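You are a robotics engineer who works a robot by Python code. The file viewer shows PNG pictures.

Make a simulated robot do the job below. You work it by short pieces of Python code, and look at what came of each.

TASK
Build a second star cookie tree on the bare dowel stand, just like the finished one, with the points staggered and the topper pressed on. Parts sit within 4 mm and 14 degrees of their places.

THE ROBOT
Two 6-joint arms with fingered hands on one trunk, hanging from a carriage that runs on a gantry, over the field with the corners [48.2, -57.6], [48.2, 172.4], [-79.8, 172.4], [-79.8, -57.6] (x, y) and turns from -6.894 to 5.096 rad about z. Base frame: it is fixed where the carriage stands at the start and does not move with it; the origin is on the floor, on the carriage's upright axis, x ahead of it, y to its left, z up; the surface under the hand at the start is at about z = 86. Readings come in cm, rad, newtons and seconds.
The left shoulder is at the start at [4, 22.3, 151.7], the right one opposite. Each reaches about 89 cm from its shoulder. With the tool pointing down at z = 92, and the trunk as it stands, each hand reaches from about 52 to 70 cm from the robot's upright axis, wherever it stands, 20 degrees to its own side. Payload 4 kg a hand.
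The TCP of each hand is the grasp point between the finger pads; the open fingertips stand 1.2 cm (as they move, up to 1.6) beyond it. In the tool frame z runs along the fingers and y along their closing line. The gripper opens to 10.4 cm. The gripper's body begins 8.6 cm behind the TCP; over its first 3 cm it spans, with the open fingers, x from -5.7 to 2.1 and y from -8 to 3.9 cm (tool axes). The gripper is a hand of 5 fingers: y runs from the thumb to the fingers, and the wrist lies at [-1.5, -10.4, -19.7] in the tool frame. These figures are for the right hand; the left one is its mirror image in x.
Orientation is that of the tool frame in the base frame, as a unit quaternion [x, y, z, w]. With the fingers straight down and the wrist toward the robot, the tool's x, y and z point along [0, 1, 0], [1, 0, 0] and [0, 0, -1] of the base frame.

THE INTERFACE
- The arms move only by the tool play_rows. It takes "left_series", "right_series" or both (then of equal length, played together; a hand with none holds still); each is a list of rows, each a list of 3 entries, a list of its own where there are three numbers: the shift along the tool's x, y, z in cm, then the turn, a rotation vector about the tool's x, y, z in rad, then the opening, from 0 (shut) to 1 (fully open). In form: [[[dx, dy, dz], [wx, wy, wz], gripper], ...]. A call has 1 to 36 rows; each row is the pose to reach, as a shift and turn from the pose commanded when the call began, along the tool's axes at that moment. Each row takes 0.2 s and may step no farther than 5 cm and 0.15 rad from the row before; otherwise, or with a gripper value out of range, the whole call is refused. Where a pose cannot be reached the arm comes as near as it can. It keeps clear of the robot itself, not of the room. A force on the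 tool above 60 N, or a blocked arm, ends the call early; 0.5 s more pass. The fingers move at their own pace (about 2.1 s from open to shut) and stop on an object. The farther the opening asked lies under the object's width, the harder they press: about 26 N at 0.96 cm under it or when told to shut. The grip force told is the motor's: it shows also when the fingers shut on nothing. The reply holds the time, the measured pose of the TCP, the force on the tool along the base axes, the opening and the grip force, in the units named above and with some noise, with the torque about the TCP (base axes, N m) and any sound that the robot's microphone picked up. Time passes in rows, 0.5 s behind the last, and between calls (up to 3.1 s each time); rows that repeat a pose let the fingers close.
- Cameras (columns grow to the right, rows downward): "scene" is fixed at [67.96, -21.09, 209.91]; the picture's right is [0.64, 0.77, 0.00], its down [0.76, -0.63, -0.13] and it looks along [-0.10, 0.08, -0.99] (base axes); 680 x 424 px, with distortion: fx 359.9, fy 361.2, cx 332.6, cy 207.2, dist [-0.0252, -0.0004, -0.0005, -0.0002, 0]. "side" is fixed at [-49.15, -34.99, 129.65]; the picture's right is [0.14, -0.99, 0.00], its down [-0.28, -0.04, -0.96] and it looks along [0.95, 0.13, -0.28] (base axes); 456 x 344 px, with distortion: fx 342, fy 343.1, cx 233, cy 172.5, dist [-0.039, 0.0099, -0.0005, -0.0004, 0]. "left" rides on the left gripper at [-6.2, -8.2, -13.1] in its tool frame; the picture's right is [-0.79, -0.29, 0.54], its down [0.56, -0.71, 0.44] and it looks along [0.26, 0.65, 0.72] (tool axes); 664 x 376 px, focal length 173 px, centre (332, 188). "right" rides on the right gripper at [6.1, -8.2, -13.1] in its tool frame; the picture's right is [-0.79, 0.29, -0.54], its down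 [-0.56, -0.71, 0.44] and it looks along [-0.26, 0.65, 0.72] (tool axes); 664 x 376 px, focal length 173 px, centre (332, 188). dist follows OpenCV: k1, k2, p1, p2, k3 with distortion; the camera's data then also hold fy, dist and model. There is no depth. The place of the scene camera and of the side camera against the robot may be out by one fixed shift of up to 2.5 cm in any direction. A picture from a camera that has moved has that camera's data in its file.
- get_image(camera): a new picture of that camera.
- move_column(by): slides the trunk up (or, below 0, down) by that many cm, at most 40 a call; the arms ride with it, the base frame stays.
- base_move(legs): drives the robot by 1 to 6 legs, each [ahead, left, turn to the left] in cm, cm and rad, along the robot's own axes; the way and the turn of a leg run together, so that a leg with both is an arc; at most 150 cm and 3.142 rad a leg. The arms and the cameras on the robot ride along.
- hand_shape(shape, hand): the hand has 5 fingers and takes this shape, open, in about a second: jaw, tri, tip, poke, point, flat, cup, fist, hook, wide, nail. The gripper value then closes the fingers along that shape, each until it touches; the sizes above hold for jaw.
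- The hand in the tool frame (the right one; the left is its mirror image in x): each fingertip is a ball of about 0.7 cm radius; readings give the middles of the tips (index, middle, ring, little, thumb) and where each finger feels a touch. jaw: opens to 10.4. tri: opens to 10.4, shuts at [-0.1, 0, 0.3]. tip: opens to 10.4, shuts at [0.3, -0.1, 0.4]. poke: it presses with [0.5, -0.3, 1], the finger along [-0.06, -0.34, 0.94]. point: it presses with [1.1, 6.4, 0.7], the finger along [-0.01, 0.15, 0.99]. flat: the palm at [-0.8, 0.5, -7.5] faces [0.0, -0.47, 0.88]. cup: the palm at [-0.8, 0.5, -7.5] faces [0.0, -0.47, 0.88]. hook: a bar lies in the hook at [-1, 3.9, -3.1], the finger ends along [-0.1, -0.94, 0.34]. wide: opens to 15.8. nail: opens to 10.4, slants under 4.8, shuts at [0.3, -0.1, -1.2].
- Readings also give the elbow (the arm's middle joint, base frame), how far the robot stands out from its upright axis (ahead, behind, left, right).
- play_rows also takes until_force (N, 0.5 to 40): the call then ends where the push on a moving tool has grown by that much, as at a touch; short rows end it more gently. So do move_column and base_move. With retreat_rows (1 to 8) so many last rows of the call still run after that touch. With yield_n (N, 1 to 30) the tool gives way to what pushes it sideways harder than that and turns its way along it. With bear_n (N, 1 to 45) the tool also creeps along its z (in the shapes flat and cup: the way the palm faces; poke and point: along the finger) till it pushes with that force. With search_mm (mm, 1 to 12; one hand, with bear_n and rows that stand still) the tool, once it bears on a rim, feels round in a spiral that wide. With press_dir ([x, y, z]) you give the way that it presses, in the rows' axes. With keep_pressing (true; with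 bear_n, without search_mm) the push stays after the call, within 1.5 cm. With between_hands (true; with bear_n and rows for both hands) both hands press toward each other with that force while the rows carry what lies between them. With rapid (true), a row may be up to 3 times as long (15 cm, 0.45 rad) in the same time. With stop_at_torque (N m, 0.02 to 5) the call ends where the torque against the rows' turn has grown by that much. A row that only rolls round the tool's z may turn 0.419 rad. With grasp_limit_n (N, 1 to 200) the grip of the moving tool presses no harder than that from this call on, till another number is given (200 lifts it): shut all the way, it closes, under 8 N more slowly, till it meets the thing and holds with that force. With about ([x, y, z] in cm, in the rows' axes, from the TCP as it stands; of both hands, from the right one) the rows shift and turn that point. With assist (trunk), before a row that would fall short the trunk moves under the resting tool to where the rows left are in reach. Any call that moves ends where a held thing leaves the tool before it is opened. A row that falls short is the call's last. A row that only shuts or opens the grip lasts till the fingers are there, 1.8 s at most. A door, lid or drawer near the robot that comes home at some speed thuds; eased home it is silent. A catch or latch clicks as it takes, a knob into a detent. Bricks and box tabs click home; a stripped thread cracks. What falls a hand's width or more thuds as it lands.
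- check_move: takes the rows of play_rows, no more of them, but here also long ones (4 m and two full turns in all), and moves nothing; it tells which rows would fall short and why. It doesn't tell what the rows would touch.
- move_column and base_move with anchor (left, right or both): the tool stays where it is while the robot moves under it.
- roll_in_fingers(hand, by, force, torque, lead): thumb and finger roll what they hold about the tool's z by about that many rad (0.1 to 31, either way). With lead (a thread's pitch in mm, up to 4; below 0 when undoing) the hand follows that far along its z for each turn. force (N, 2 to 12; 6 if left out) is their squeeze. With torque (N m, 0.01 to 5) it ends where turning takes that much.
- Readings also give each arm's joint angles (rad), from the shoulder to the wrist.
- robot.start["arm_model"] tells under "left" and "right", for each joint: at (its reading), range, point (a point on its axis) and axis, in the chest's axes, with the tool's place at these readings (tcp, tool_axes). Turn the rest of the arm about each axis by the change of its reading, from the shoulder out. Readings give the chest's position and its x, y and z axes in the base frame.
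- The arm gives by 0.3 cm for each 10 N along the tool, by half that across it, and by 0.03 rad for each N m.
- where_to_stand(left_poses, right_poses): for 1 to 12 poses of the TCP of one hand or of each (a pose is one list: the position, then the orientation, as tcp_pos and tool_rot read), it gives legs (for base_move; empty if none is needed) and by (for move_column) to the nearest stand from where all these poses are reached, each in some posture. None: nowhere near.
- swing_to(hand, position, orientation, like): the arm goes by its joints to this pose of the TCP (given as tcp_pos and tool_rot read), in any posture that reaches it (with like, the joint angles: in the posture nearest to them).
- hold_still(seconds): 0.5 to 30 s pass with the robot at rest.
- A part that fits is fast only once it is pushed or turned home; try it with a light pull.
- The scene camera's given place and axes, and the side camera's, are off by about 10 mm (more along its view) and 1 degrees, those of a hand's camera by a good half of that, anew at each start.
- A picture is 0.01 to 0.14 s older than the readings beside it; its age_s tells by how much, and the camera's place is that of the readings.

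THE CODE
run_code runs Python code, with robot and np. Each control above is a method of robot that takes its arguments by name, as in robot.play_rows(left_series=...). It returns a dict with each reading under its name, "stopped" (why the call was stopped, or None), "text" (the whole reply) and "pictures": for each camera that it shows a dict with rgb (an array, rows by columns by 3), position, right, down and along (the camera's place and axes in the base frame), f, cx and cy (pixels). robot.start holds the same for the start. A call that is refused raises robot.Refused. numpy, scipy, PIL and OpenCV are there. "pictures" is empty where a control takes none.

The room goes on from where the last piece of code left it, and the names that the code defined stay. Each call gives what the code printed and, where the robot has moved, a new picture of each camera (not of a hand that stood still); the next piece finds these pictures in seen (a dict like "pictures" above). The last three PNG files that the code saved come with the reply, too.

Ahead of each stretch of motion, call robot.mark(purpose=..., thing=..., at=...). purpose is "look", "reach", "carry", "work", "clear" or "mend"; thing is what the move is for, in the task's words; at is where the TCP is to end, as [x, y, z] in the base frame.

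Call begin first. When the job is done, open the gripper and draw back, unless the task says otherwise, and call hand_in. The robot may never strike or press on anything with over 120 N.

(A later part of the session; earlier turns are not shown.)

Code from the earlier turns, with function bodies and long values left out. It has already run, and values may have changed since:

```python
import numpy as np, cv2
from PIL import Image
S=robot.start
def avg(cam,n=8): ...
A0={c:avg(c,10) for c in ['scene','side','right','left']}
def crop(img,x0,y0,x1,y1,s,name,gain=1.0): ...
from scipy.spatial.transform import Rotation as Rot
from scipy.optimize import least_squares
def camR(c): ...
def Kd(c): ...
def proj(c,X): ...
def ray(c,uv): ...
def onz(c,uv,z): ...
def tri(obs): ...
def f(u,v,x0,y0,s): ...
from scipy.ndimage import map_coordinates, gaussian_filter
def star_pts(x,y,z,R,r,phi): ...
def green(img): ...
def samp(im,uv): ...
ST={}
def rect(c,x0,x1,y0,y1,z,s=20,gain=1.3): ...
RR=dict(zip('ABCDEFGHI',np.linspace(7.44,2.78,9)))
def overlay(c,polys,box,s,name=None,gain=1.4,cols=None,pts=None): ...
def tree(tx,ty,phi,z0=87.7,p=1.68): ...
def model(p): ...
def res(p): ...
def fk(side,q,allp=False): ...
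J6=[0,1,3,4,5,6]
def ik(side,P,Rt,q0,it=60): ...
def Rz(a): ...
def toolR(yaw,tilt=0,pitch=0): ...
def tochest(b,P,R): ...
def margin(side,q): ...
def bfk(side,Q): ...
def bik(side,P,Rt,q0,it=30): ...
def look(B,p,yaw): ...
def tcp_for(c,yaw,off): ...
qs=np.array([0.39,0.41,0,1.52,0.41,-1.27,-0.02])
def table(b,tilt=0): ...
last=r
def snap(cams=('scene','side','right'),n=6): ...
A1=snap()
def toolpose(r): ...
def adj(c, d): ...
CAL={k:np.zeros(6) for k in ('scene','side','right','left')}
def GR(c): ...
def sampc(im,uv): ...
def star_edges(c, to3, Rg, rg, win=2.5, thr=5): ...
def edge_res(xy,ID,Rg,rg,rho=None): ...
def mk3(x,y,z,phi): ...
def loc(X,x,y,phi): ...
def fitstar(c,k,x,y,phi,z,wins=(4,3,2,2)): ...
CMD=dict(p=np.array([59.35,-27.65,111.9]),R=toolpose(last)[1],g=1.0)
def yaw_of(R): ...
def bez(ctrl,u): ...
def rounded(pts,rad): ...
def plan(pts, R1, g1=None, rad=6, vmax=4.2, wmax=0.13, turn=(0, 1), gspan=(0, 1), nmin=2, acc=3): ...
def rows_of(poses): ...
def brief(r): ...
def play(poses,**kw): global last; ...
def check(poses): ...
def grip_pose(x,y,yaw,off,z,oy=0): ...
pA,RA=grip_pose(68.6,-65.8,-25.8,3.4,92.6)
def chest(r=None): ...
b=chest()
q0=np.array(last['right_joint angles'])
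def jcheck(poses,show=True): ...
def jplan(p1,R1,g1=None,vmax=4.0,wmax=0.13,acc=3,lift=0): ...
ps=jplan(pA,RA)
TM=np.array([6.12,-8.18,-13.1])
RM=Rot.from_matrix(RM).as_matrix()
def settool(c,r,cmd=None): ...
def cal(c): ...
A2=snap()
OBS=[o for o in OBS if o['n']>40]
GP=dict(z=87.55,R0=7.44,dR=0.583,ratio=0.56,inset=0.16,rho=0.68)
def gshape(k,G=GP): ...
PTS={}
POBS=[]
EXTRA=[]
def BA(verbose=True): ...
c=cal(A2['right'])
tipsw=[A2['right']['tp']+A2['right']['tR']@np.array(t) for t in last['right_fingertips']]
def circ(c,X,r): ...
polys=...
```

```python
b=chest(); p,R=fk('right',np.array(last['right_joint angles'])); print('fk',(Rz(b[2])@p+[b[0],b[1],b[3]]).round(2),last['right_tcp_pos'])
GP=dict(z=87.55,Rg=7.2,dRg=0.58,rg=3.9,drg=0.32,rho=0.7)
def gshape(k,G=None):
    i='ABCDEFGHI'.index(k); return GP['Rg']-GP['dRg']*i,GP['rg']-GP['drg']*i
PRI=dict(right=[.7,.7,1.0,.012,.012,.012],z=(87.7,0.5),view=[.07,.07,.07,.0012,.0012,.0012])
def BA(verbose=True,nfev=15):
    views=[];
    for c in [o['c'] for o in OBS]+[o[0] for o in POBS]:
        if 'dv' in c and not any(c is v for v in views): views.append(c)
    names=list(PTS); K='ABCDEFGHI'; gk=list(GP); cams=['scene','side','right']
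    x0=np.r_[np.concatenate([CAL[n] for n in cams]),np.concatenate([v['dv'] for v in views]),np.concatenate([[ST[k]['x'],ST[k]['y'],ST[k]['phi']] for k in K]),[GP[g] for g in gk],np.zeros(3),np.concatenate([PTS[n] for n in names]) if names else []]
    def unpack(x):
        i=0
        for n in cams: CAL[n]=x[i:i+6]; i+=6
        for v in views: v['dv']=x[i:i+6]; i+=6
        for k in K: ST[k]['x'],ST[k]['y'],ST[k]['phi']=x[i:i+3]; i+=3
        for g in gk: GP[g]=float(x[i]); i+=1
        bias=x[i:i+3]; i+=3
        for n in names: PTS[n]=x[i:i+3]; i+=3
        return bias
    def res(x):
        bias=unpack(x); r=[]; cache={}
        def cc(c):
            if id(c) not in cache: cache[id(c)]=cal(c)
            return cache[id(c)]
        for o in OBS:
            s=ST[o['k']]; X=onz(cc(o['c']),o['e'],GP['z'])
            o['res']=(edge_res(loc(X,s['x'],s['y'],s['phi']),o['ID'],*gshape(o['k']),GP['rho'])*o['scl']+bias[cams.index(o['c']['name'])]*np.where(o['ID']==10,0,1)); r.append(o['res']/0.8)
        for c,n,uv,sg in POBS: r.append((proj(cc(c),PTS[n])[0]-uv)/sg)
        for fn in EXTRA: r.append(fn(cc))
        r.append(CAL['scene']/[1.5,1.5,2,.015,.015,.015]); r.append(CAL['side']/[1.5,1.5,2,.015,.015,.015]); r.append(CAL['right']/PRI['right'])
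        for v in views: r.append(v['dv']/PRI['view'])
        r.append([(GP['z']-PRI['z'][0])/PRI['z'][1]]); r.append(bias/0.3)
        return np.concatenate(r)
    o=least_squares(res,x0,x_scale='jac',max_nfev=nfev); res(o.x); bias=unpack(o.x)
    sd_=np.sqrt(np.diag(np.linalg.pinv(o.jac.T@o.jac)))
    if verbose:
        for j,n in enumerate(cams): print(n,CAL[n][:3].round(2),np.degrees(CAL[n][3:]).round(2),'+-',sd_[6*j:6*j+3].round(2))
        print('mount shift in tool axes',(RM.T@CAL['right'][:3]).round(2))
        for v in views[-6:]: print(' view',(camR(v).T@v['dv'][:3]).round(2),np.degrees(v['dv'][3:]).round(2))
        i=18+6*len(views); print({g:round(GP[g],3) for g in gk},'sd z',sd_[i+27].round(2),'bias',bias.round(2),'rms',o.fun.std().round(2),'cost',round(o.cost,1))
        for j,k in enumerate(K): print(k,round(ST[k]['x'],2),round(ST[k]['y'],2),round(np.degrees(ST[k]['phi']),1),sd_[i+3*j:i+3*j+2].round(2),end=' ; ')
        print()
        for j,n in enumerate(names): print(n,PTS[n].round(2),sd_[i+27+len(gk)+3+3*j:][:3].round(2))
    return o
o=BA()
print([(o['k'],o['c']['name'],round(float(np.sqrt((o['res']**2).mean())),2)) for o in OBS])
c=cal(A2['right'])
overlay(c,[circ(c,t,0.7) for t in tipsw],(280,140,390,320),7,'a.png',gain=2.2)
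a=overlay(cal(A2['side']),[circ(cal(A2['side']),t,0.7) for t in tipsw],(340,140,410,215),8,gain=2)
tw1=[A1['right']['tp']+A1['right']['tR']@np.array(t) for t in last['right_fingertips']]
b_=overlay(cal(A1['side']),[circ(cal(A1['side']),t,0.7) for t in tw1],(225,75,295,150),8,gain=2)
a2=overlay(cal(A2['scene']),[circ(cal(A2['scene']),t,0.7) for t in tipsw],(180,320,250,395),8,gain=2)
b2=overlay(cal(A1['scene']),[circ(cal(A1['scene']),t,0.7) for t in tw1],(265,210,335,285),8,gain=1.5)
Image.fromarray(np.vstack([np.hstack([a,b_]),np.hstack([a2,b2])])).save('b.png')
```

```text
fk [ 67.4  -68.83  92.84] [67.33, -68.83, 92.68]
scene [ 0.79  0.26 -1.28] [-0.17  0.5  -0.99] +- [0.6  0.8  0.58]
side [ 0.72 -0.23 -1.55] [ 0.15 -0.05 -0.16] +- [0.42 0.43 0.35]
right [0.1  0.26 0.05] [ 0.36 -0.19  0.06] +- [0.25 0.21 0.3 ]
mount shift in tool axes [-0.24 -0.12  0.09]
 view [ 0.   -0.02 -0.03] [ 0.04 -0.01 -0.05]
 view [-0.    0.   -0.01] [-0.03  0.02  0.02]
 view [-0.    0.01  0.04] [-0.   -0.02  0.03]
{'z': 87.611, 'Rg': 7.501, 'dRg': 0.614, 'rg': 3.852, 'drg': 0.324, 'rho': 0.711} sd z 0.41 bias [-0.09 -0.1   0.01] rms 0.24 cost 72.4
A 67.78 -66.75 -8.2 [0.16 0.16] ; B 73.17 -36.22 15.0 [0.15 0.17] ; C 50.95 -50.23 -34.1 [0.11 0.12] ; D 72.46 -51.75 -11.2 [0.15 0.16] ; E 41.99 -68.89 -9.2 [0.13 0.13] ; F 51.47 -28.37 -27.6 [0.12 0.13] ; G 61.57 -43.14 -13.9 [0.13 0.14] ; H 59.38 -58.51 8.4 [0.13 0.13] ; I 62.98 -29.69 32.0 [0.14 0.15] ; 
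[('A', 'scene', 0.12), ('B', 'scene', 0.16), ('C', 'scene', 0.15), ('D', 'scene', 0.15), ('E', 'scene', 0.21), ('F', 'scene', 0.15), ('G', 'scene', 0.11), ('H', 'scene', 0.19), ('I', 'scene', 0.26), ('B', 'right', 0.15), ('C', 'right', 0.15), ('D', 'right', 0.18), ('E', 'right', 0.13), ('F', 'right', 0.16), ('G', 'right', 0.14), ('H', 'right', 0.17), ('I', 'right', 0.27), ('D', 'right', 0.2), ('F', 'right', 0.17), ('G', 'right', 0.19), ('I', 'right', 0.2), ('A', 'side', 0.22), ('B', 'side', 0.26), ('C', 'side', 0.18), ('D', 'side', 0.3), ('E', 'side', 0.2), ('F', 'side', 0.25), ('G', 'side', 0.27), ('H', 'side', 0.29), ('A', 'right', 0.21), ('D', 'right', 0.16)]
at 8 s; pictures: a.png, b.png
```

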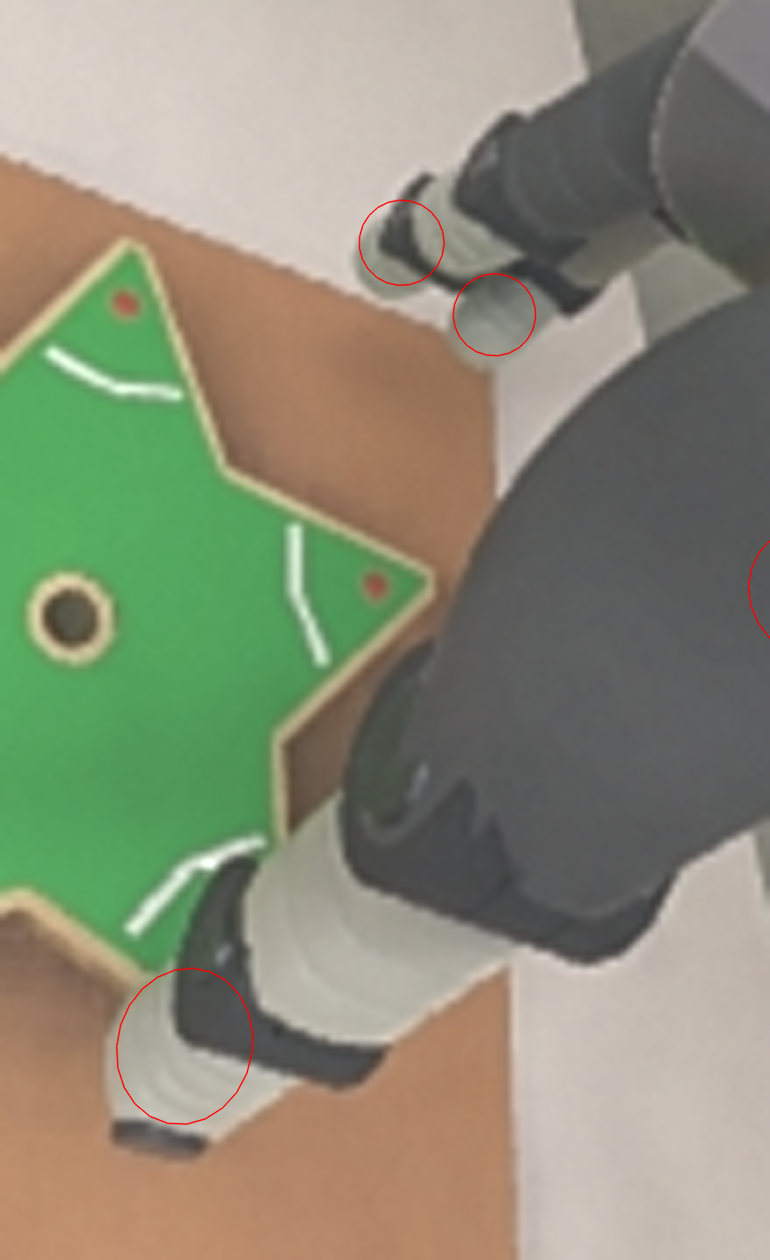

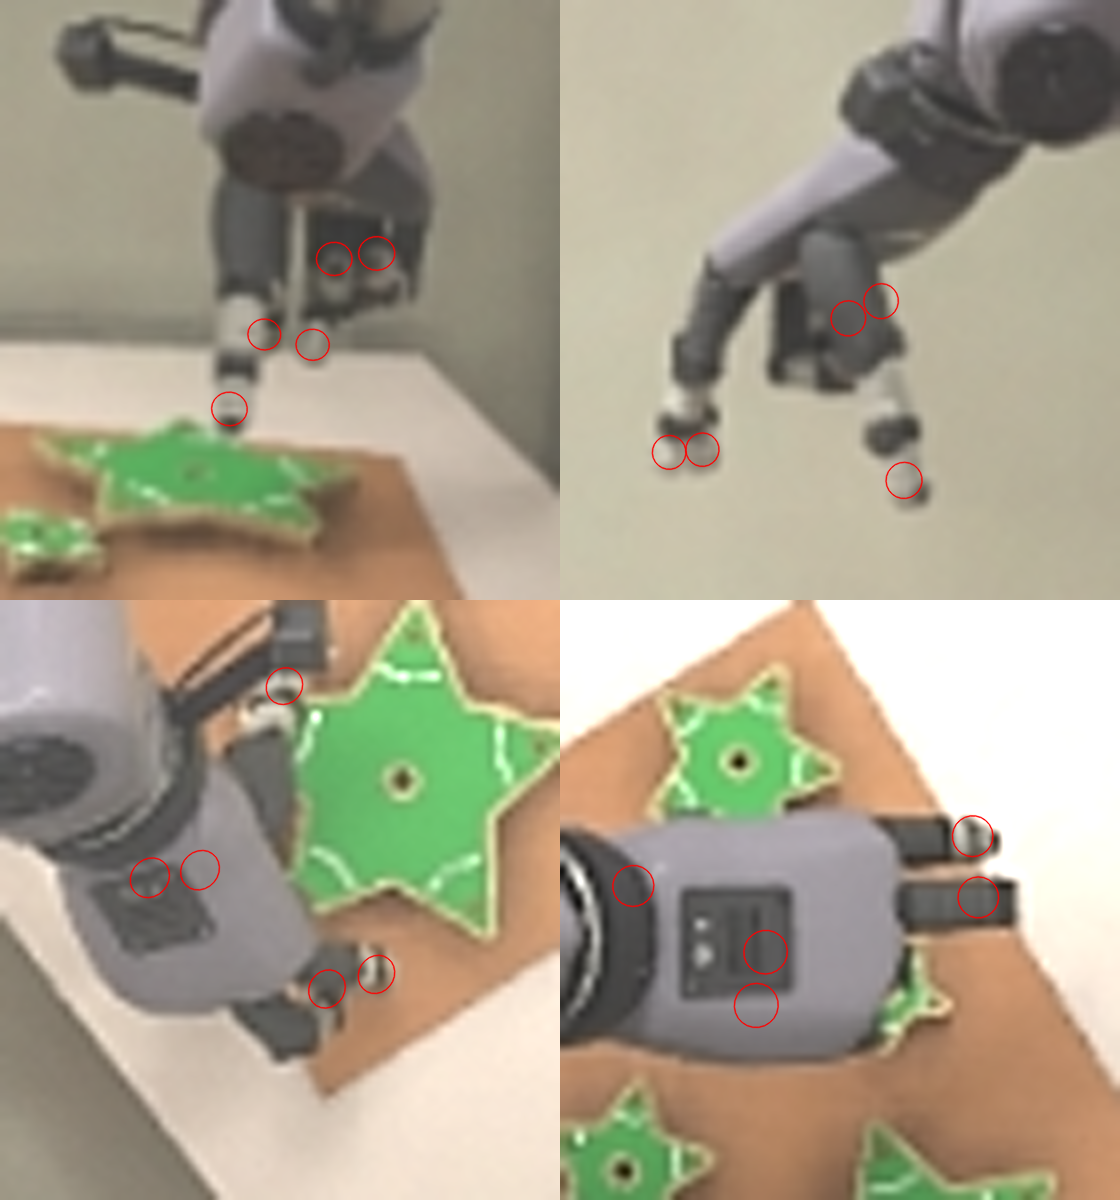

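```python
PRI['z']=(87.72,0.15); o=BA()
def outer(k,x,y,z,phi,ins=0.17):
    Rg,rg=gshape(k); return star_pts(x,y,z,Rg+ins/np.sin(np.radians(27.3)),rg+ins/np.sin(np.radians(63.3)),phi)
c=cal(A2['right']); s=ST['D']
overlay(c,[outer('D',s['x'],s['y'],GP['z']-dz,s['phi']) for dz in (0,1.0)],(60,130,220,240),7,'a.png',gain=2.2)
BIAS=np.array([0.11,0.04,0.07])
s=ST['A']; yawA=np.degrees(s['phi'])-90+72
pg,Rg_=grip_pose(s['x'],s['y'],yawA,3.4,87.55); pg=pg-BIAS; print(pg,yawA)
ps=plan([pg+[0,0,2.5],pg],Rg_,rad=1.5,vmax=1.2,turn=(0,0.5),acc=2); check(ps)
r=play(ps,until_force=5)
```

```text
scene [ 0.79  0.25 -1.37] [-0.17  0.5  -0.99] +- [0.6  0.8  0.47]
side [ 0.72 -0.32 -1.57] [ 0.15 -0.05 -0.16] +- [0.42 0.25 0.34]
right [ 0.15  0.22 -0.02] [ 0.36 -0.19  0.06] +- [0.16 0.15 0.13]
mount shift in tool axes [-0.24 -0.12  0.  ]
 view [ 0.01 -0.02 -0.03] [ 0.04 -0.01 -0.04]
 view [-0.    0.   -0.01] [-0.03  0.02  0.02]
 view [-0.    0.01  0.04] [-0.   -0.02  0.03]
{'z': 87.707, 'Rg': 7.5, 'dRg': 0.614, 'rg': 3.852, 'drg': 0.324, 'rho': 0.711} sd z 0.15 bias [-0.09 -0.1   0.01] rms 0.24 cost 72.4
A 67.77 -66.75 -8.2 [0.16 0.16] ; B 73.17 -36.22 15.0 [0.15 0.17] ; C 50.95 -50.23 -34.1 [0.11 0.12] ; D 72.46 -51.75 -11.2 [0.15 0.16] ; E 41.99 -68.89 -9.2 [0.13 0.13] ; F 51.47 -28.37 -27.6 [0.12 0.13] ; G 61.57 -43.14 -13.9 [0.13 0.14] ; H 59.37 -58.5 8.4 [0.13 0.13] ; I 62.98 -29.7 32.0 [0.14 0.15] ; 
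[ 66.16474843 -69.84322901  87.48      ] -26.171172171532163
7 every row is in reach
right fingertips at the last pose, as now bent (base frame): [[72.0, -71.4, 87.2], [71.2, -73.3, 87.1], [64.5, -71.9, 93.0], [63.6, -73.2, 93.6], [60.9, -67.2, 87.3]]
t 10.4 stop None tcp [ 66.35 -69.85  87.52] cmd [ 66.16 -69.84  87.48] yaw -26.2 roterr [-0.04 -0.16 -0.07] F [0.3, 0.0, 0.9] T [-0.04, -0.03, 0.0] w 10.36 gf 0.1 chest [-2.76, -31.65, 151.77]
    right_fingertips: [[1.08, 5.8, 0.28], [-1.02, 5.89, 0.42], [-2.54, -0.77, -5.49], [-4.22, -1.06, -6.07], [-0.02, -5.96, 0.15]]
    right_touch: [-, [-1.06, 6.13, 1.18], -, -, -]
    right_joint angles: [-0.365, 0.75, 0.0, 0.702, 0.162, -0.298, 1.511]
    right joints allow a turn about the tool's z of: [0.873, -0.175]
at 10 s; pictures: scene, right, side, a.png
```

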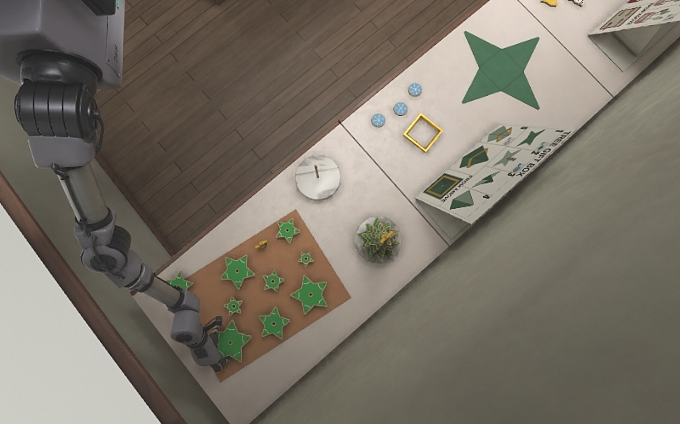

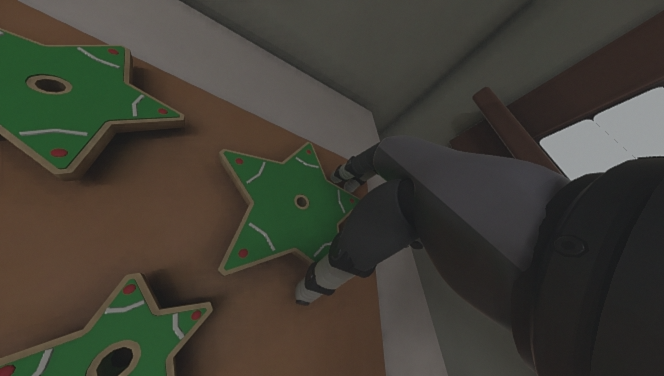

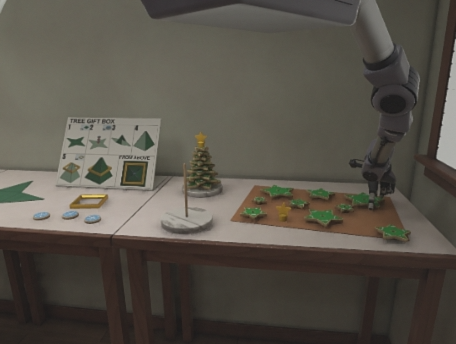

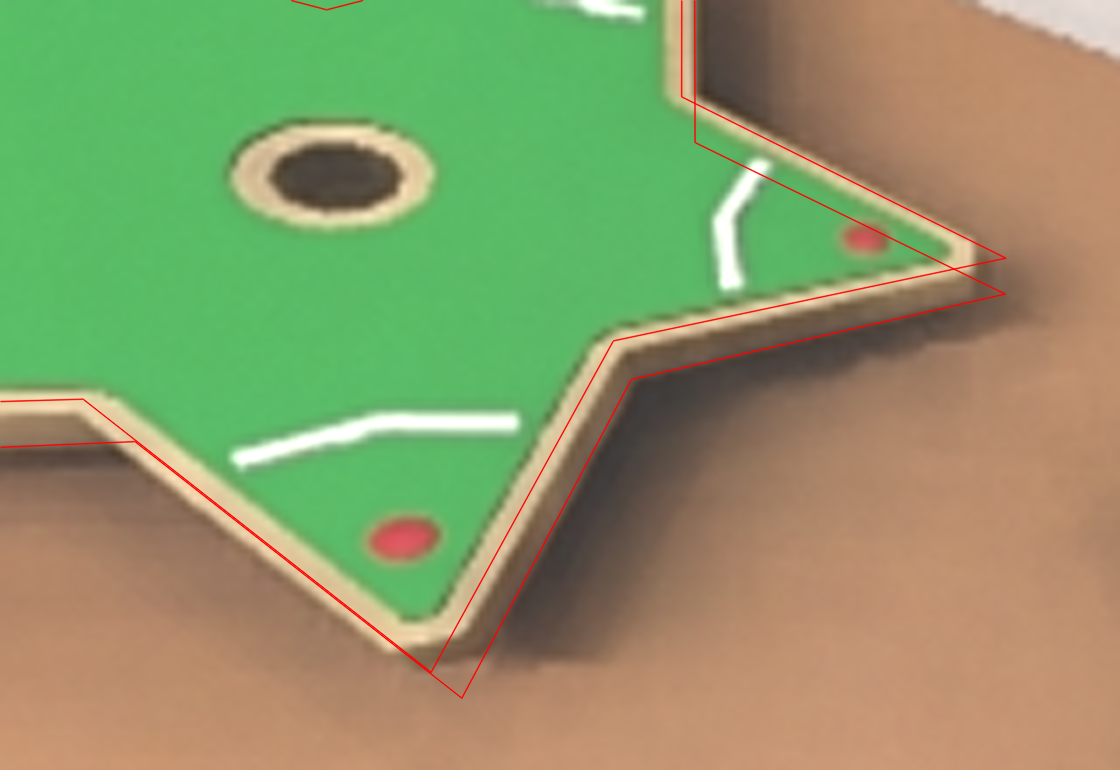

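```python
def addview(keys,wins=(6,4,3,2,2),cams=('right',),n=5,minn=35):
    A=snap(cams,n); settool(A['right'],last)
    for k in keys:
        o=fitstar(A['right'],k,ST[k]['x'],ST[k]['y'],ST[k]['phi'],GP['z'],wins=wins)
        if o:
            print(k,o['p'][:2].round(2),np.degrees(o['p'][2]).round(1),o['p'][3].round(2),o['n'],round(o['rms'],2))
            if o['n']>minn: OBS.append(o)
    return A
def fitstar(c,k,x,y,phi,z,wins=(4,3,2,2)):
    GR(c); cc=cal(c); p=np.array([x,y,phi,0.0]); Rg,rg=gshape(k)
    for w in wins:
        e,ID,scl=star_edges(cc,mk3(p[0],p[1],z,p[2]),Rg+2.2*p[3],rg+1.1*p[3],w)
        if len(e)<15: return None
        X=onz(cc,e,z)
        o=least_squares(lambda p:np.r_[edge_res(loc(X,*p[:3]),ID,Rg+2.2*p[3],rg+1.1*p[3],GP['rho'])*scl,p[3]*5],p,loss='cauchy',f_scale=0.4); p=o.x
    g=np.abs(o.fun[:-1])<0.9
    return dict(p=p,e=e[g],ID=ID[g],scl=scl[g],rms=o.fun[:-1][g].std(),n=g.sum(),k=k,c=c)
RHO=0.71
A3=addview('ADH',cams=('right','side'),minn=25)
PRI['z']=(88.0,0.08); o=BA()
def tipsw_(c,r=None): return [c['tp']+c['tR']@np.array(t) for t in (r or last)['right_fingertips']]
c=cal(A3['right']); s=ST['A']
overlay(c,[outer('A',s['x'],s['y'],GP['z']-dz,s['phi'],0.2) for dz in (0,1.0)]+[circ(c,t,0.7) for t in tipsw_(c)],(210,130,390,320),5,'a.png',gain=2.4)
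overlay(c,[],(0,20,200,190),6,'b.png',gain=2.4)
print('hole in tool',c['tR'].T@(np.array([s['x'],s['y'],GP['z']])-c['tp']))
```

```text
tcp [ 66.35 -69.85  87.52] from camera [ 66.45 -69.89  87.4 ] rot diff [-0.07  0.04  0.1 ]
A [ 67.76 -66.82] -8.2 -0.02 74 0.23
D [ 72.42 -51.86] -11.0 0.0 64 0.2
H [ 59.34 -58.56] 8.8 0.01 44 0.22
scene [ 0.66  0.15 -1.7 ] [-0.14  0.44 -1.01] +- [0.58 0.75 0.42]
side [ 0.62 -0.58 -1.64] [ 0.14 -0.1  -0.16] +- [0.41 0.22 0.3 ]
right [ 0.31  0.09 -0.24] [ 0.4  -0.2   0.05] +- [0.13 0.12 0.1 ]
mount shift in tool axes [-0.23 -0.13 -0.3 ]
 view [ 0.   -0.02 -0.04] [ 0.03 -0.01 -0.06]
 view [-0.    0.01 -0.  ] [-0.03  0.02  0.01]
 view [-0.01 -0.03  0.03] [-0.01 -0.02  0.04]
 view [0.   0.04 0.02] [ 0.01  0.01 -0.  ]
{'z': 87.992, 'Rg': 7.431, 'dRg': 0.596, 'rg': 3.873, 'drg': 0.327, 'rho': 0.711} sd z 0.08 bias [-0.07 -0.09  0.03] rms 0.25 cost 79.9
A 67.77 -66.79 -8.2 [0.13 0.14] ; B 73.16 -36.25 14.9 [0.14 0.16] ; C 50.93 -50.24 -34.1 [0.1  0.11] ; D 72.45 -51.79 -11.1 [0.13 0.15] ; E 41.96 -68.89 -9.2 [0.11 0.11] ; F 51.46 -28.38 -27.6 [0.12 0.12] ; G 61.55 -43.16 -14.0 [0.11 0.13] ; H 59.34 -58.5 8.8 [0.11 0.12] ; I 62.98 -29.71 31.9 [0.13 0.14] ; 
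hole in tool [ 3.36898698 -0.14217429 -0.52574538]
at 10 s; pictures: a.png, b.png
```

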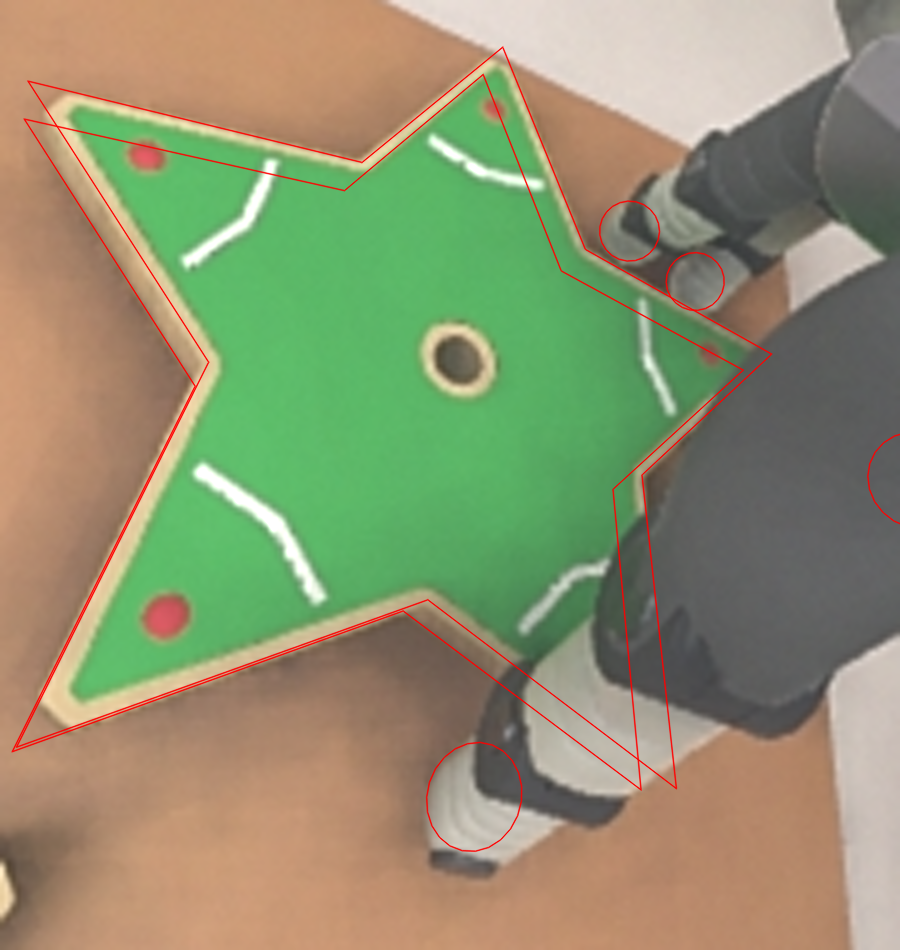

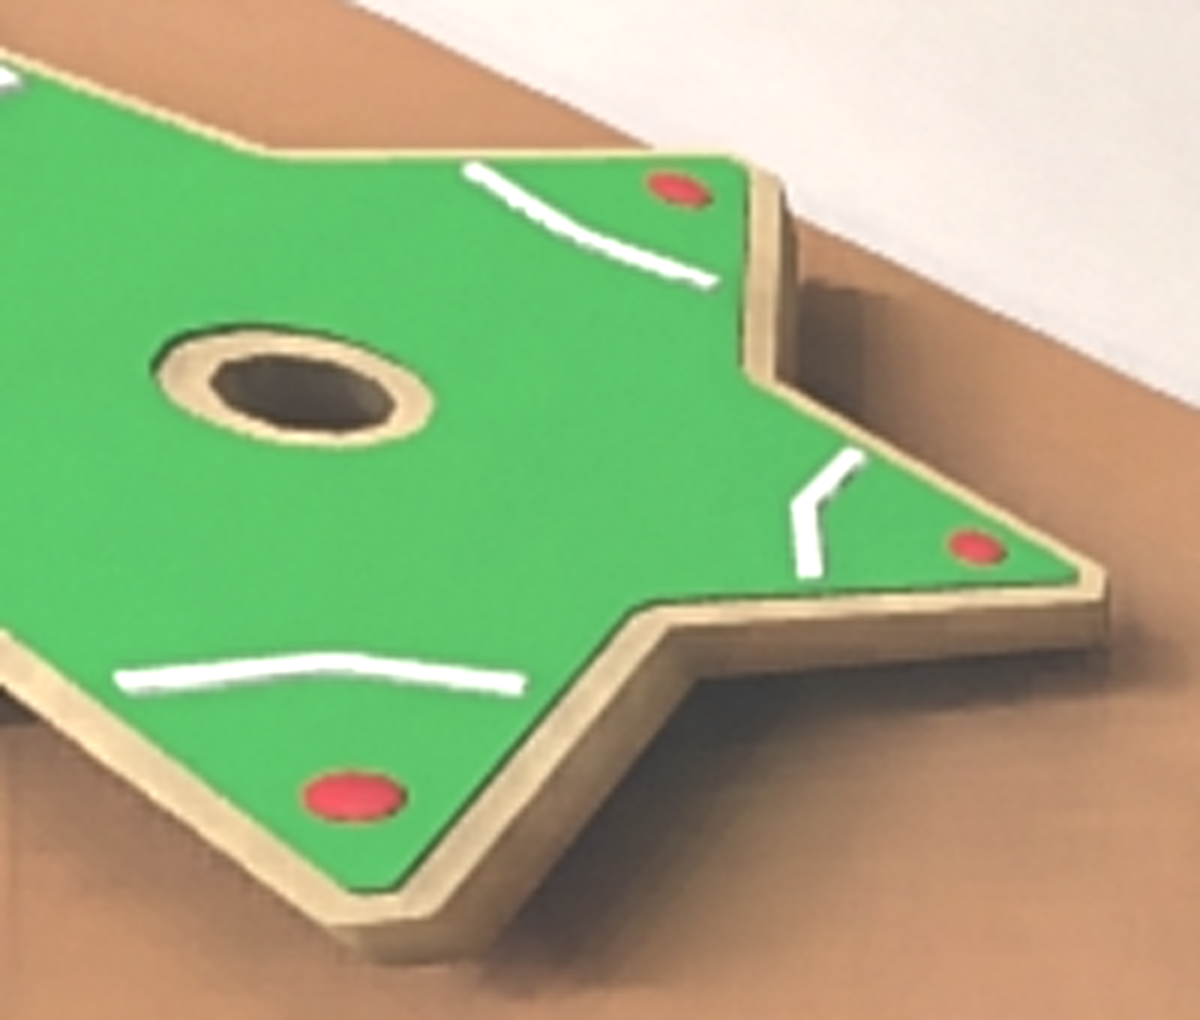

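```python
p=CMD['p']+np.array([0,0,0.33])-0.1*CMD['R'][:,1]
r=play([(p,CMD['R'],0.95),(p,CMD['R'],0.0)],grasp_limit_n=12)
```

```text
t 11.8 stop None tcp [ 66.29 -69.85  87.72] cmd [ 66.08 -69.8   87.81] yaw -26.2 roterr [ 0.16 -0.04 -0.07] F [-0.2, -0.8, 0.1] T [-0.01, -0.01, 0.01] w 8.08 gf 12.6 chest [-2.76, -31.64, 151.76]
    right_fingertips: [[0.94, 4.73, 0.41], [-0.93, 4.94, 0.42], [-2.58, -0.68, -5.61], [-4.2, -1.0, -6.18], [0.02, -4.96, 0.32]]
    right_touch: [[0.88, 4.07, 0.44], [-1.09, 4.42, 0.4], -, -, [-0.12, -4.23, 0.01]]
    right_joint angles: [-0.391, 0.759, 0.0, 0.735, 0.157, -0.312, 1.538]
    right joints allow a turn about the tool's z of: [0.873, -0.175]
at 12 s; pictures: scene, right, side
```

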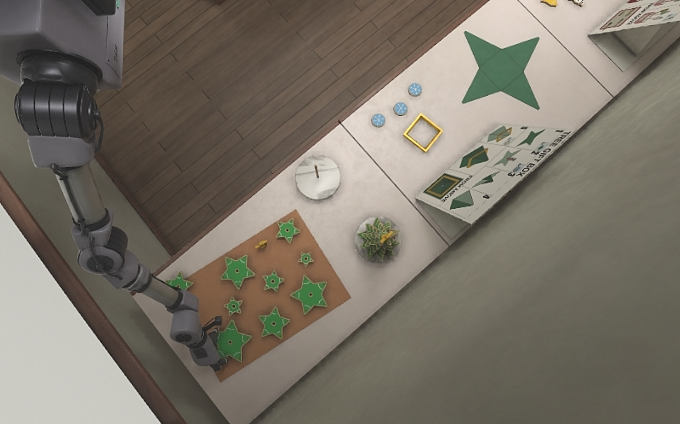

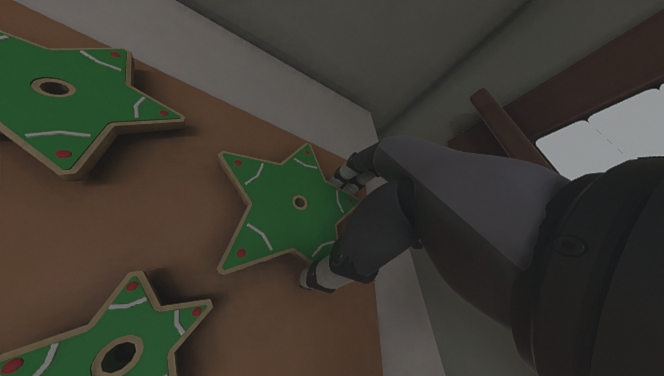

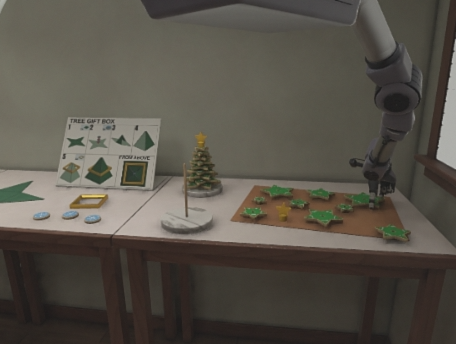

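```python
def toolcam(c):
    # the calibrated hand camera, in the tool frame
    q=dict(c); q.pop('dv',None); q['position']=TM.copy(); q['right'],q['down'],q['along']=RM; return adj(q,CAL['right'])
def fitheld(c,k,x0,wins=(5,3,2,2),show=None):
    # x0: hole top centre in the tool frame (3), tilt about tool x, y, turn of the point from tool x
    GR(c); cc=toolcam(c); Rg,rg=gshape(k); p=np.array(x0,float)
    def fr(p): return Rot.from_rotvec([p[3],p[4],0]).as_matrix()@Rz(p[5])@np.diag([1,-1,-1.])
    for w in wins:
        F=fr(p); e,ID,scl=star_edges(cc,lambda P:p[:3]+P@F[:,:2].T,Rg,rg,w); v=ray(cc,e)
        def res(p):
            F=fr(p); t=((p[:3]-cc['position'])@F[:,2])/(v@F[:,2]); X=cc['position']+v*t[:,None]
            return np.r_[edge_res((X-p[:3])@F[:,:2],ID,Rg,rg,GP['rho'])*scl,(p[2]-x0[2])*0.5,p[3:5]*3]
        o=least_squares(res,p,loss='cauchy',f_scale=0.4); p=o.x
    g=np.abs(o.fun[:-3])<0.9; sd_=0.35*np.sqrt(np.diag(np.linalg.pinv(o.jac.T@o.jac)))
    print('held',k,p[:3].round(2),'tilt',np.degrees(p[3:5]).round(1),'turn',np.degrees(p[5]).round(1),'n',g.sum(),'rms',o.fun[:-3][g].std().round(2),'sd',sd_[:3].round(2),np.degrees(sd_[3:]).round(1))
    if show:
        F=fr(p); V=star_pts(0,0,0,Rg,rg,0); overlay(cc,[p[:3]+V@F.T],(200,110,400,320),4,show,gain=2.4)
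    return p,fr(p)
A4=addview('DH',cams=('right',),minn=999)
H0,F0=fitheld(A4['right'],'A',[3.37,0,-0.2,0,0,0])
def dowel_line(c,xy,z0,z1,n=24,rad=0.37):
    cc=cal(c); zs=np.linspace(z0,z1,n); X=np.c_[np.full(n,xy[0]),np.full(n,xy[1]),zs]
    uv=proj(cc,X); t=proj(cc,X+[0,0,0.01])-uv; nn=np.c_[t[:,1],-t[:,0]]; nn/=np.linalg.norm(nn,axis=1)[:,None]
    im=c['f32']; g=gaussian_filter(im[...,2],0.5); out=[]
    for X_,u,n_ in zip(X,uv,nn):
        d=(X_-cc['position'])@cc['along']; hw=rad*c['f']/d; W=hw*1.6+4; s=np.arange(-W,W,0.05)
        pts=u+s[:,None]*n_
        if pts.min()<1 or pts[:,0].max()>g.shape[1]-2 or pts[:,1].max()>g.shape[0]-2: continue
        pr=map_coordinates(g,[pts[:,1],pts[:,0]],order=3,mode='nearest'); dv=np.gradient(pr,0.05); a=dv.argmin(); b=dv.argmax()
        if b>a and min(-dv[a],dv[b])>3: out.append((X_[2],u+n_*s[a],u+n_*s[b]))
    return out
def side_dist(cc,uv,xy):
    v=ray(cc,uv); h=v[:,:2]/np.linalg.norm(v[:,:2],axis=1)[:,None]; d=np.array(xy)-cc['position'][:2]
    return h[:,0]*d[1]-h[:,1]*d[0]
DX=np.array([44.2,-8.4])
for nm,c in (('r0',A0['right']),('r1',A1['right']),('side',A0['side']),('scene',A0['scene'])):
    L=dowel_line(c,DX,89,103.5); cc=cal(c)
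    a=side_dist(cc,[l[1] for l in L],DX); b=side_dist(cc,[l[2] for l in L],DX)
    print(nm,'az',np.degrees(np.arctan2(*(DX-cc['position'][:2])[::-1])).round(1),'\n mid',((a+b)/2).round(2),'\n dia',np.abs(a-b).round(2))
crop(A1['right']['f32'],125,75,185,175,10,'a.png',1.8)
```

```text
tcp [ 66.29 -69.85  87.72] from camera [ 66.3  -69.7   87.66] rot diff [0.08 0.16 0.09]
D [ 72.42 -51.75] -11.1 -0.01 64 0.13
H [ 59.35 -58.46] 8.9 -0.0 45 0.16
held A [ 3.4  -0.09 -0.2 ] tilt [-0.7 -1. ] turn -0.0 n 76 rms 0.15 sd [0.01 0.01 0.03] [0.3 0.2 0.1]
r0 az 70.6 
 mid [0.02 0.03 0.03 0.03 0.03 0.03 0.03 0.03 0.03] 
 dia [0.74 0.75 0.74 0.73 0.74 0.75 0.76 0.75 0.75]
r1 az 103.8 
 mid [-0.01 -0.    0.    0.01  0.01  0.02  0.01  0.01  0.02  0.01  0.02  0.02
  0.01  0.02  0.04  0.04  0.03  0.03  0.04  0.03  0.03  0.03  0.04  0.04] 
 dia [0.73 0.76 0.72 0.76 0.71 0.75 0.75 0.76 0.74 0.73 0.76 0.77 0.76 0.72
 0.75 0.76 0.75 0.74 0.74 0.75 0.76 0.76 0.74 0.74]
side az 16.1 
 mid [0.11 0.1  0.07 0.06 0.09 0.08 0.1  0.11 0.11 0.1  0.15 0.2  0.18 0.19
 0.22 0.17 0.14 0.19 0.49 0.31 0.46] 
 dia [0.67 0.72 0.78 0.71 0.77 0.73 0.73 0.72 0.68 0.66 0.66 0.67 0.64 0.66
 0.64 0.73 0.83 0.88 1.41 0.64 0.59]
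scene az 153.1 
 mid [ 0.02  0.01  0.01  0.   -0.02 -0.03 -0.02  0.    0.01  0.02  0.04  0.04
  0.04  0.04  0.04  0.05  0.06  0.07  0.06  0.06  0.08  0.09  0.11  0.1 ] 
 dia [0.75 0.76 0.77 0.75 0.7  0.68 0.66 0.65 0.65 0.66 0.66 0.66 0.65 0.6
 0.57 0.55 0.56 0.59 0.63 0.66 0.67 0.67 0.66 0.69]
at 12 s; pictures: a.png
```

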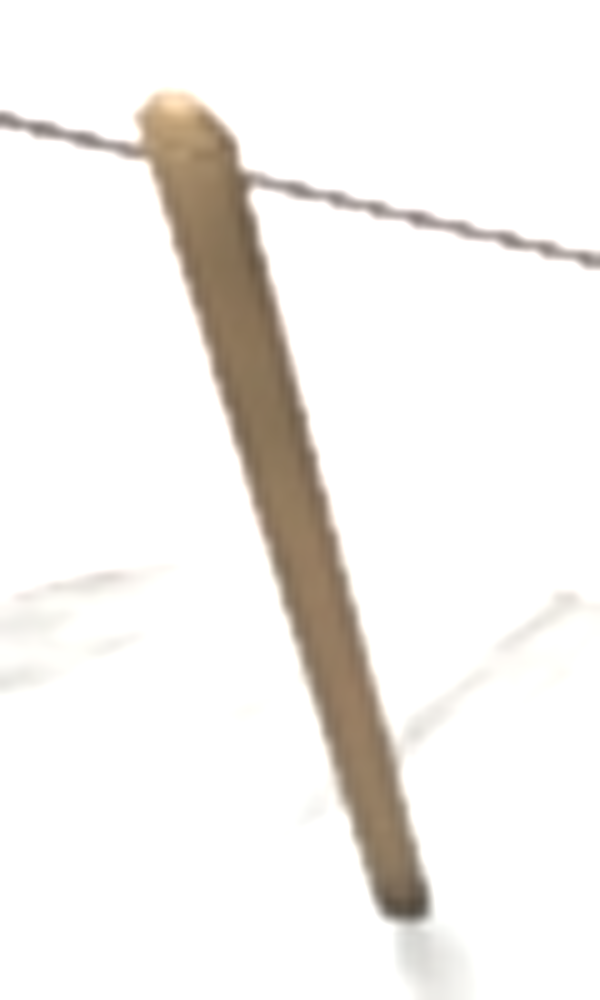

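```python
PTS['dow']=np.array([44.2,-8.4,105.0]); PTS['dbase']=np.array([44.2,-8.4,88.0])
POBS+=[(A1['right'],'dow',f(170,110,125,75,10),0.7),(A0['side'],'dow',f(265,342,155,125,9),0.7),(A0['scene'],'dow',f(454,125,240,145,6),0.7),
       (A1['right'],'dbase',f(402,902,125,75,10),0.7),(A0['side'],'dbase',f(287,824,155,125,9),0.7),(A0['scene'],'dbase',f(468,194,240,145,6),0.7)]
DL=[]
def add_dowel(c,z0,z1,sg=0.12,n=24):
    L=dowel_line(c,PTS['dow'][:2],z0,z1,n); cc=cal(c)
    if len(L)<3: print('no dowel'); return
    a=side_dist(cc,[l[1] for l in L],PTS['dow'][:2]); b=side_dist(cc,[l[2] for l in L],PTS['dow'][:2]); m=(a+b)/2
    g=(np.abs(np.abs(a-b)-0.72)<0.1); 
    if g.sum()<3: print('no dowel',np.abs(a-b).round(2)); return
    g&=np.abs(m-np.median(m[g]))<0.1
    print(c['name'],'dowel az',np.degrees(np.arctan2(*(PTS['dow'][:2]-cc['position'][:2])[::-1])).round(0),'mid',m[g].round(2),'z',np.array([l[0] for l in L])[g][[0,-1]].round(1))
    DL.append((c,np.array([l[1] for l in L])[g],np.array([l[2] for l in L])[g],sg))
def dres(cc):
    return np.concatenate([(side_dist(cc(c),a,PTS['dow'][:2])+side_dist(cc(c),b,PTS['dow'][:2]))/2/sg for c,a,b,sg in DL]+[(PTS['dow'][:2]-PTS['dbase'][:2])/0.01])
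EXTRA[:]=[dres]
add_dowel(A0['right'],89,94); add_dowel(A1['right'],89,103.5); add_dowel(A0['side'],89,95,0.25); add_dowel(A0['scene'],89,103.5,0.3)
o=BA()
def place_pose(H,yaw,ztop):
    R=toolR(yaw); return np.array([PTS['dow'][0],PTS['dow'][1],ztop])-R@H[:3],R
pD,RD=place_pose(H0,54,PTS['dow'][2]+2.8); print(pD)
def clear(poses,H,k):
    # least gap of the held cookie to the dowel and to the finished tree, seen from above, while it is lower than their tops
    out=[]
    for p,R,g in poses:
        h=p+R@H[:3]; out.append([np.hypot(*(h[:2]-PTS['dow'][:2]))-RR[k],h[2]-1.7-PTS['dow'][2],np.hypot(h[0]-74,h[1]+6.8)-RR[k]-7.5,np.hypot(h[0]-50.2,h[1]+37.6)-RR[k]-2.6,h[2]-1.7-92.2])
    out=np.array(out); print('dowel',np.maximum(out[:,0],out[:,1]).min().round(1),'tree',out[:,2].min().round(1),'topper',np.maximum(out[:,3],out[:,4]).min().round(1))
p0=CMD['p']
ps=plan([p0+[0,0,6],np.array([62,-42,103.]),pD+[3,-11,1.0],pD],RD,rad=[4,14,8],turn=(0.08,0.92)); out=jcheck(ps); clear(ps,H0,'A'); check(ps); print(out.round(2))
```

```text
right dowel az 71.0 mid [0.02 0.02 0.02 0.03 0.02 0.02 0.03 0.03 0.03 0.03 0.04 0.03 0.03 0.03
 0.03 0.03 0.03 0.03 0.03 0.03 0.03 0.03 0.03 0.03] z [89. 94.]
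right dowel az 104.0 mid [-0.01 -0.    0.    0.01  0.01  0.02  0.01  0.01  0.02  0.01  0.02  0.02
  0.01  0.02  0.04  0.04  0.03  0.03  0.04  0.03  0.03  0.03  0.04  0.04] z [ 89.  103.5]
side dowel az 16.0 mid [0.11 0.1  0.1  0.08 0.06 0.06 0.06 0.05 0.07 0.08 0.09 0.08 0.08 0.09
 0.1  0.11 0.11 0.11 0.11 0.11 0.11 0.11 0.11 0.11] z [89. 95.]
scene dowel az 153.0 mid [ 0.02  0.01  0.01  0.   -0.02 -0.03 -0.02  0.    0.01  0.02  0.04  0.04
  0.04  0.06  0.06  0.08  0.09  0.11  0.1 ] z [ 89.  103.5]
scene [ 0.28 -0.   -1.81] [-0.09  0.26 -0.95] +- [0.51 0.71 0.39]
side [ 0.52 -0.56 -1.66] [ 0.14 -0.14 -0.13] +- [0.39 0.2  0.27]
right [ 0.3   0.07 -0.23] [ 0.39 -0.2   0.07] +- [0.12 0.12 0.09]
mount shift in tool axes [-0.22 -0.12 -0.3 ]
 view [ 0.   -0.02 -0.05] [ 0.03 -0.01 -0.06]
 view [-0.    0.01  0.  ] [-0.03  0.02  0.01]
 view [-0.01 -0.03  0.03] [-0.01 -0.02  0.05]
 view [0.   0.04 0.02] [ 0.01  0.01 -0.  ]
{'z': 87.992, 'Rg': 7.431, 'dRg': 0.596, 'rg': 3.873, 'drg': 0.327, 'rho': 0.711} sd z 0.08 bias [-0.08 -0.1   0.03] rms 0.24 cost 82.5
A 67.78 -66.78 -8.2 [0.13 0.13] ; B 73.16 -36.23 14.9 [0.14 0.15] ; C 50.93 -50.23 -34.1 [0.1 0.1] ; D 72.46 -51.78 -11.1 [0.13 0.14] ; E 41.98 -68.88 -9.2 [0.11 0.1 ] ; F 51.45 -28.37 -27.6 [0.12 0.11] ; G 61.56 -43.15 -14.0 [0.11 0.12] ; H 59.35 -58.5 8.8 [0.11 0.11] ; I 62.97 -29.7 31.9 [0.13 0.13] ; 
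dow [ 44.22  -8.44 104.98] [0.16 0.13 0.13]
dbase [44.22 -8.44 88.26] [0.16 0.14 0.19]
[ 47.01699712 -10.3672069  107.58538579]
ik err 0.01 max dq 0.26 q1 range -0.01 1.22 elbow min 0.8 wrist -1.35 -0.34
dowel 1.1 tree 13.7 topper 6.8
20 every row is in reach
right fingertips at the last pose, as now bent (base frame): [[49.0, -6.0, 107.1], [50.8, -7.0, 107.1], [48.8, -12.5, 113.1], [49.9, -13.6, 113.7], [44.2, -14.3, 107.2]]
[[-0.45  0.78  0.8   0.15 -0.34  1.59  0.    0.07]
 [-0.56  0.84  0.94  0.16 -0.39  1.69  0.    0.14]
 [-0.74  0.94  1.14  0.14 -0.46  1.87  0.    0.2 ]
 [-0.85  1.01  1.29  0.06 -0.49  1.98  0.01  0.15]
 [-0.91  1.07  1.41 -0.01 -0.52  2.03  0.    0.12]
 [-0.95  1.12  1.51 -0.05 -0.55  2.06  0.    0.1 ]
 [-0.98  1.18  1.6  -0.08 -0.57  2.06  0.01  0.09]
 [-0.98  1.22  1.68 -0.08 -0.61  2.02  0.    0.08]
 [-0.95  1.22  1.77 -0.06 -0.65  1.91  0.    0.11]
 [-0.87  1.17  1.85 -0.   -0.7   1.7   0.    0.21]
 [-0.76  1.07  1.94  0.07 -0.78  1.45  0.    0.25]
 [-0.64  0.95  2.01  0.13 -0.87  1.19  0.    0.26]
 [-0.54  0.82  2.07  0.17 -0.97  0.95  0.01  0.24]
 [-0.43  0.68  2.12  0.2  -1.07  0.72  0.    0.23]
 [-0.32  0.52  2.15  0.2  -1.18  0.49  0.    0.22]
 [-0.22  0.36  2.14  0.19 -1.27  0.28  0.01  0.21]
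 [-0.12  0.22  2.1   0.17 -1.33  0.1   0.01  0.19]
 [-0.04  0.08  2.04  0.08 -1.35  0.01  0.    0.13]
 [-0.    0.01  2.    0.03 -1.35 -0.02  0.    0.07]
 [ 0.01 -0.01  1.99  0.01 -1.35 -0.03  0.    0.02]]
at 12 s; pictures: scene, side
```

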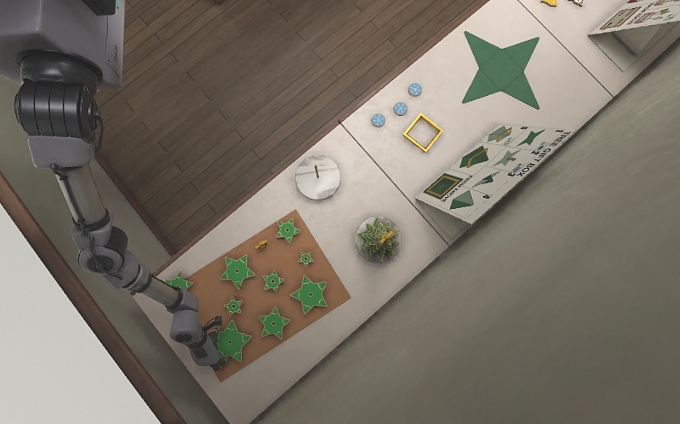

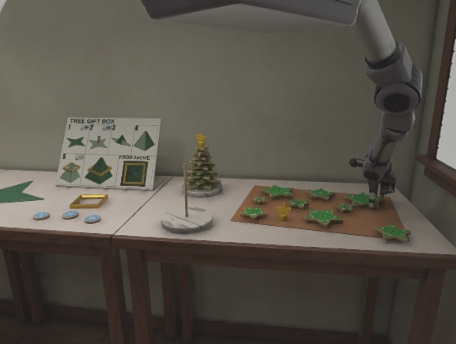

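```python
pW=pD+[4.3,-9.3,0.9]
ps=plan([p0+[0,0,6],np.array([62,-42,102.]),pW],RD,rad=[4,14],turn=(0.08,0.97),vmax=3.8); jcheck(ps); clear(ps,H0,'A'); c=check(ps)
if 'fall short' not in c['text']:
    robot.mark(purpose='carry',thing='largest star cookie',at=[float(pD[0]),float(pD[1]),89.6]); r=play(ps)
    A5=addview('',cams=('right','side','scene'))
    H1,F1=fitheld(A5['right'],'A',H0,show='a.png')
```

```text
ik err 0.01 max dq 0.23 q1 range 0.44 1.16 elbow min 0.8 wrist -1.24 -0.34
dowel 2.8 tree 12.7 topper 6.5
19 every row is in reach
right fingertips at the last pose, as now bent (base frame): [[53.3, -15.3, 108.0], [55.1, -16.3, 108.0], [53.1, -21.7, 114.0], [54.2, -22.9, 114.6], [48.5, -23.6, 108.1]]
t 16.1 stop None tcp [ 51.3  -19.63 108.45] cmd [ 51.32 -19.67 108.49] yaw 53.9 roterr [ 0.11 -0.4  -0.11] F [-0.5, 1.0, -2.0] T [-0.02, -0.03, -0.01] w 7.97 gf 12.3 chest [-2.76, -31.65, 151.76]
    right_fingertips: [[0.99, 4.5, 0.36], [-1.02, 4.7, 0.4], [-2.73, -0.43, -6.61], [-4.35, -0.77, -7.01], [0.03, -4.81, 0.33]]
    right_touch: [[0.83, 4.06, 0.41], [-1.11, 4.32, 0.42], -, -, [-0.11, -4.31, 0.16]]
    right_joint angles: [-0.194, 0.442, 0.0, 2.124, 0.316, -1.241, 0.215]
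    right joints allow a turn about the tool's z of: [1.92, -1.745]
tcp [ 51.3  -19.63 108.45] from camera [ 51.27 -19.63 108.45] rot diff [-0.06  0.01  0.14]
held A [ 3.35 -0.03  0.12] tilt [ 0.1 -5.4] turn -0.4 n 80 rms 0.14 sd [0.01 0.01 0.03] [0.3 0.2 0.1]
at 16 s; pictures: scene, right, side, a.png
```

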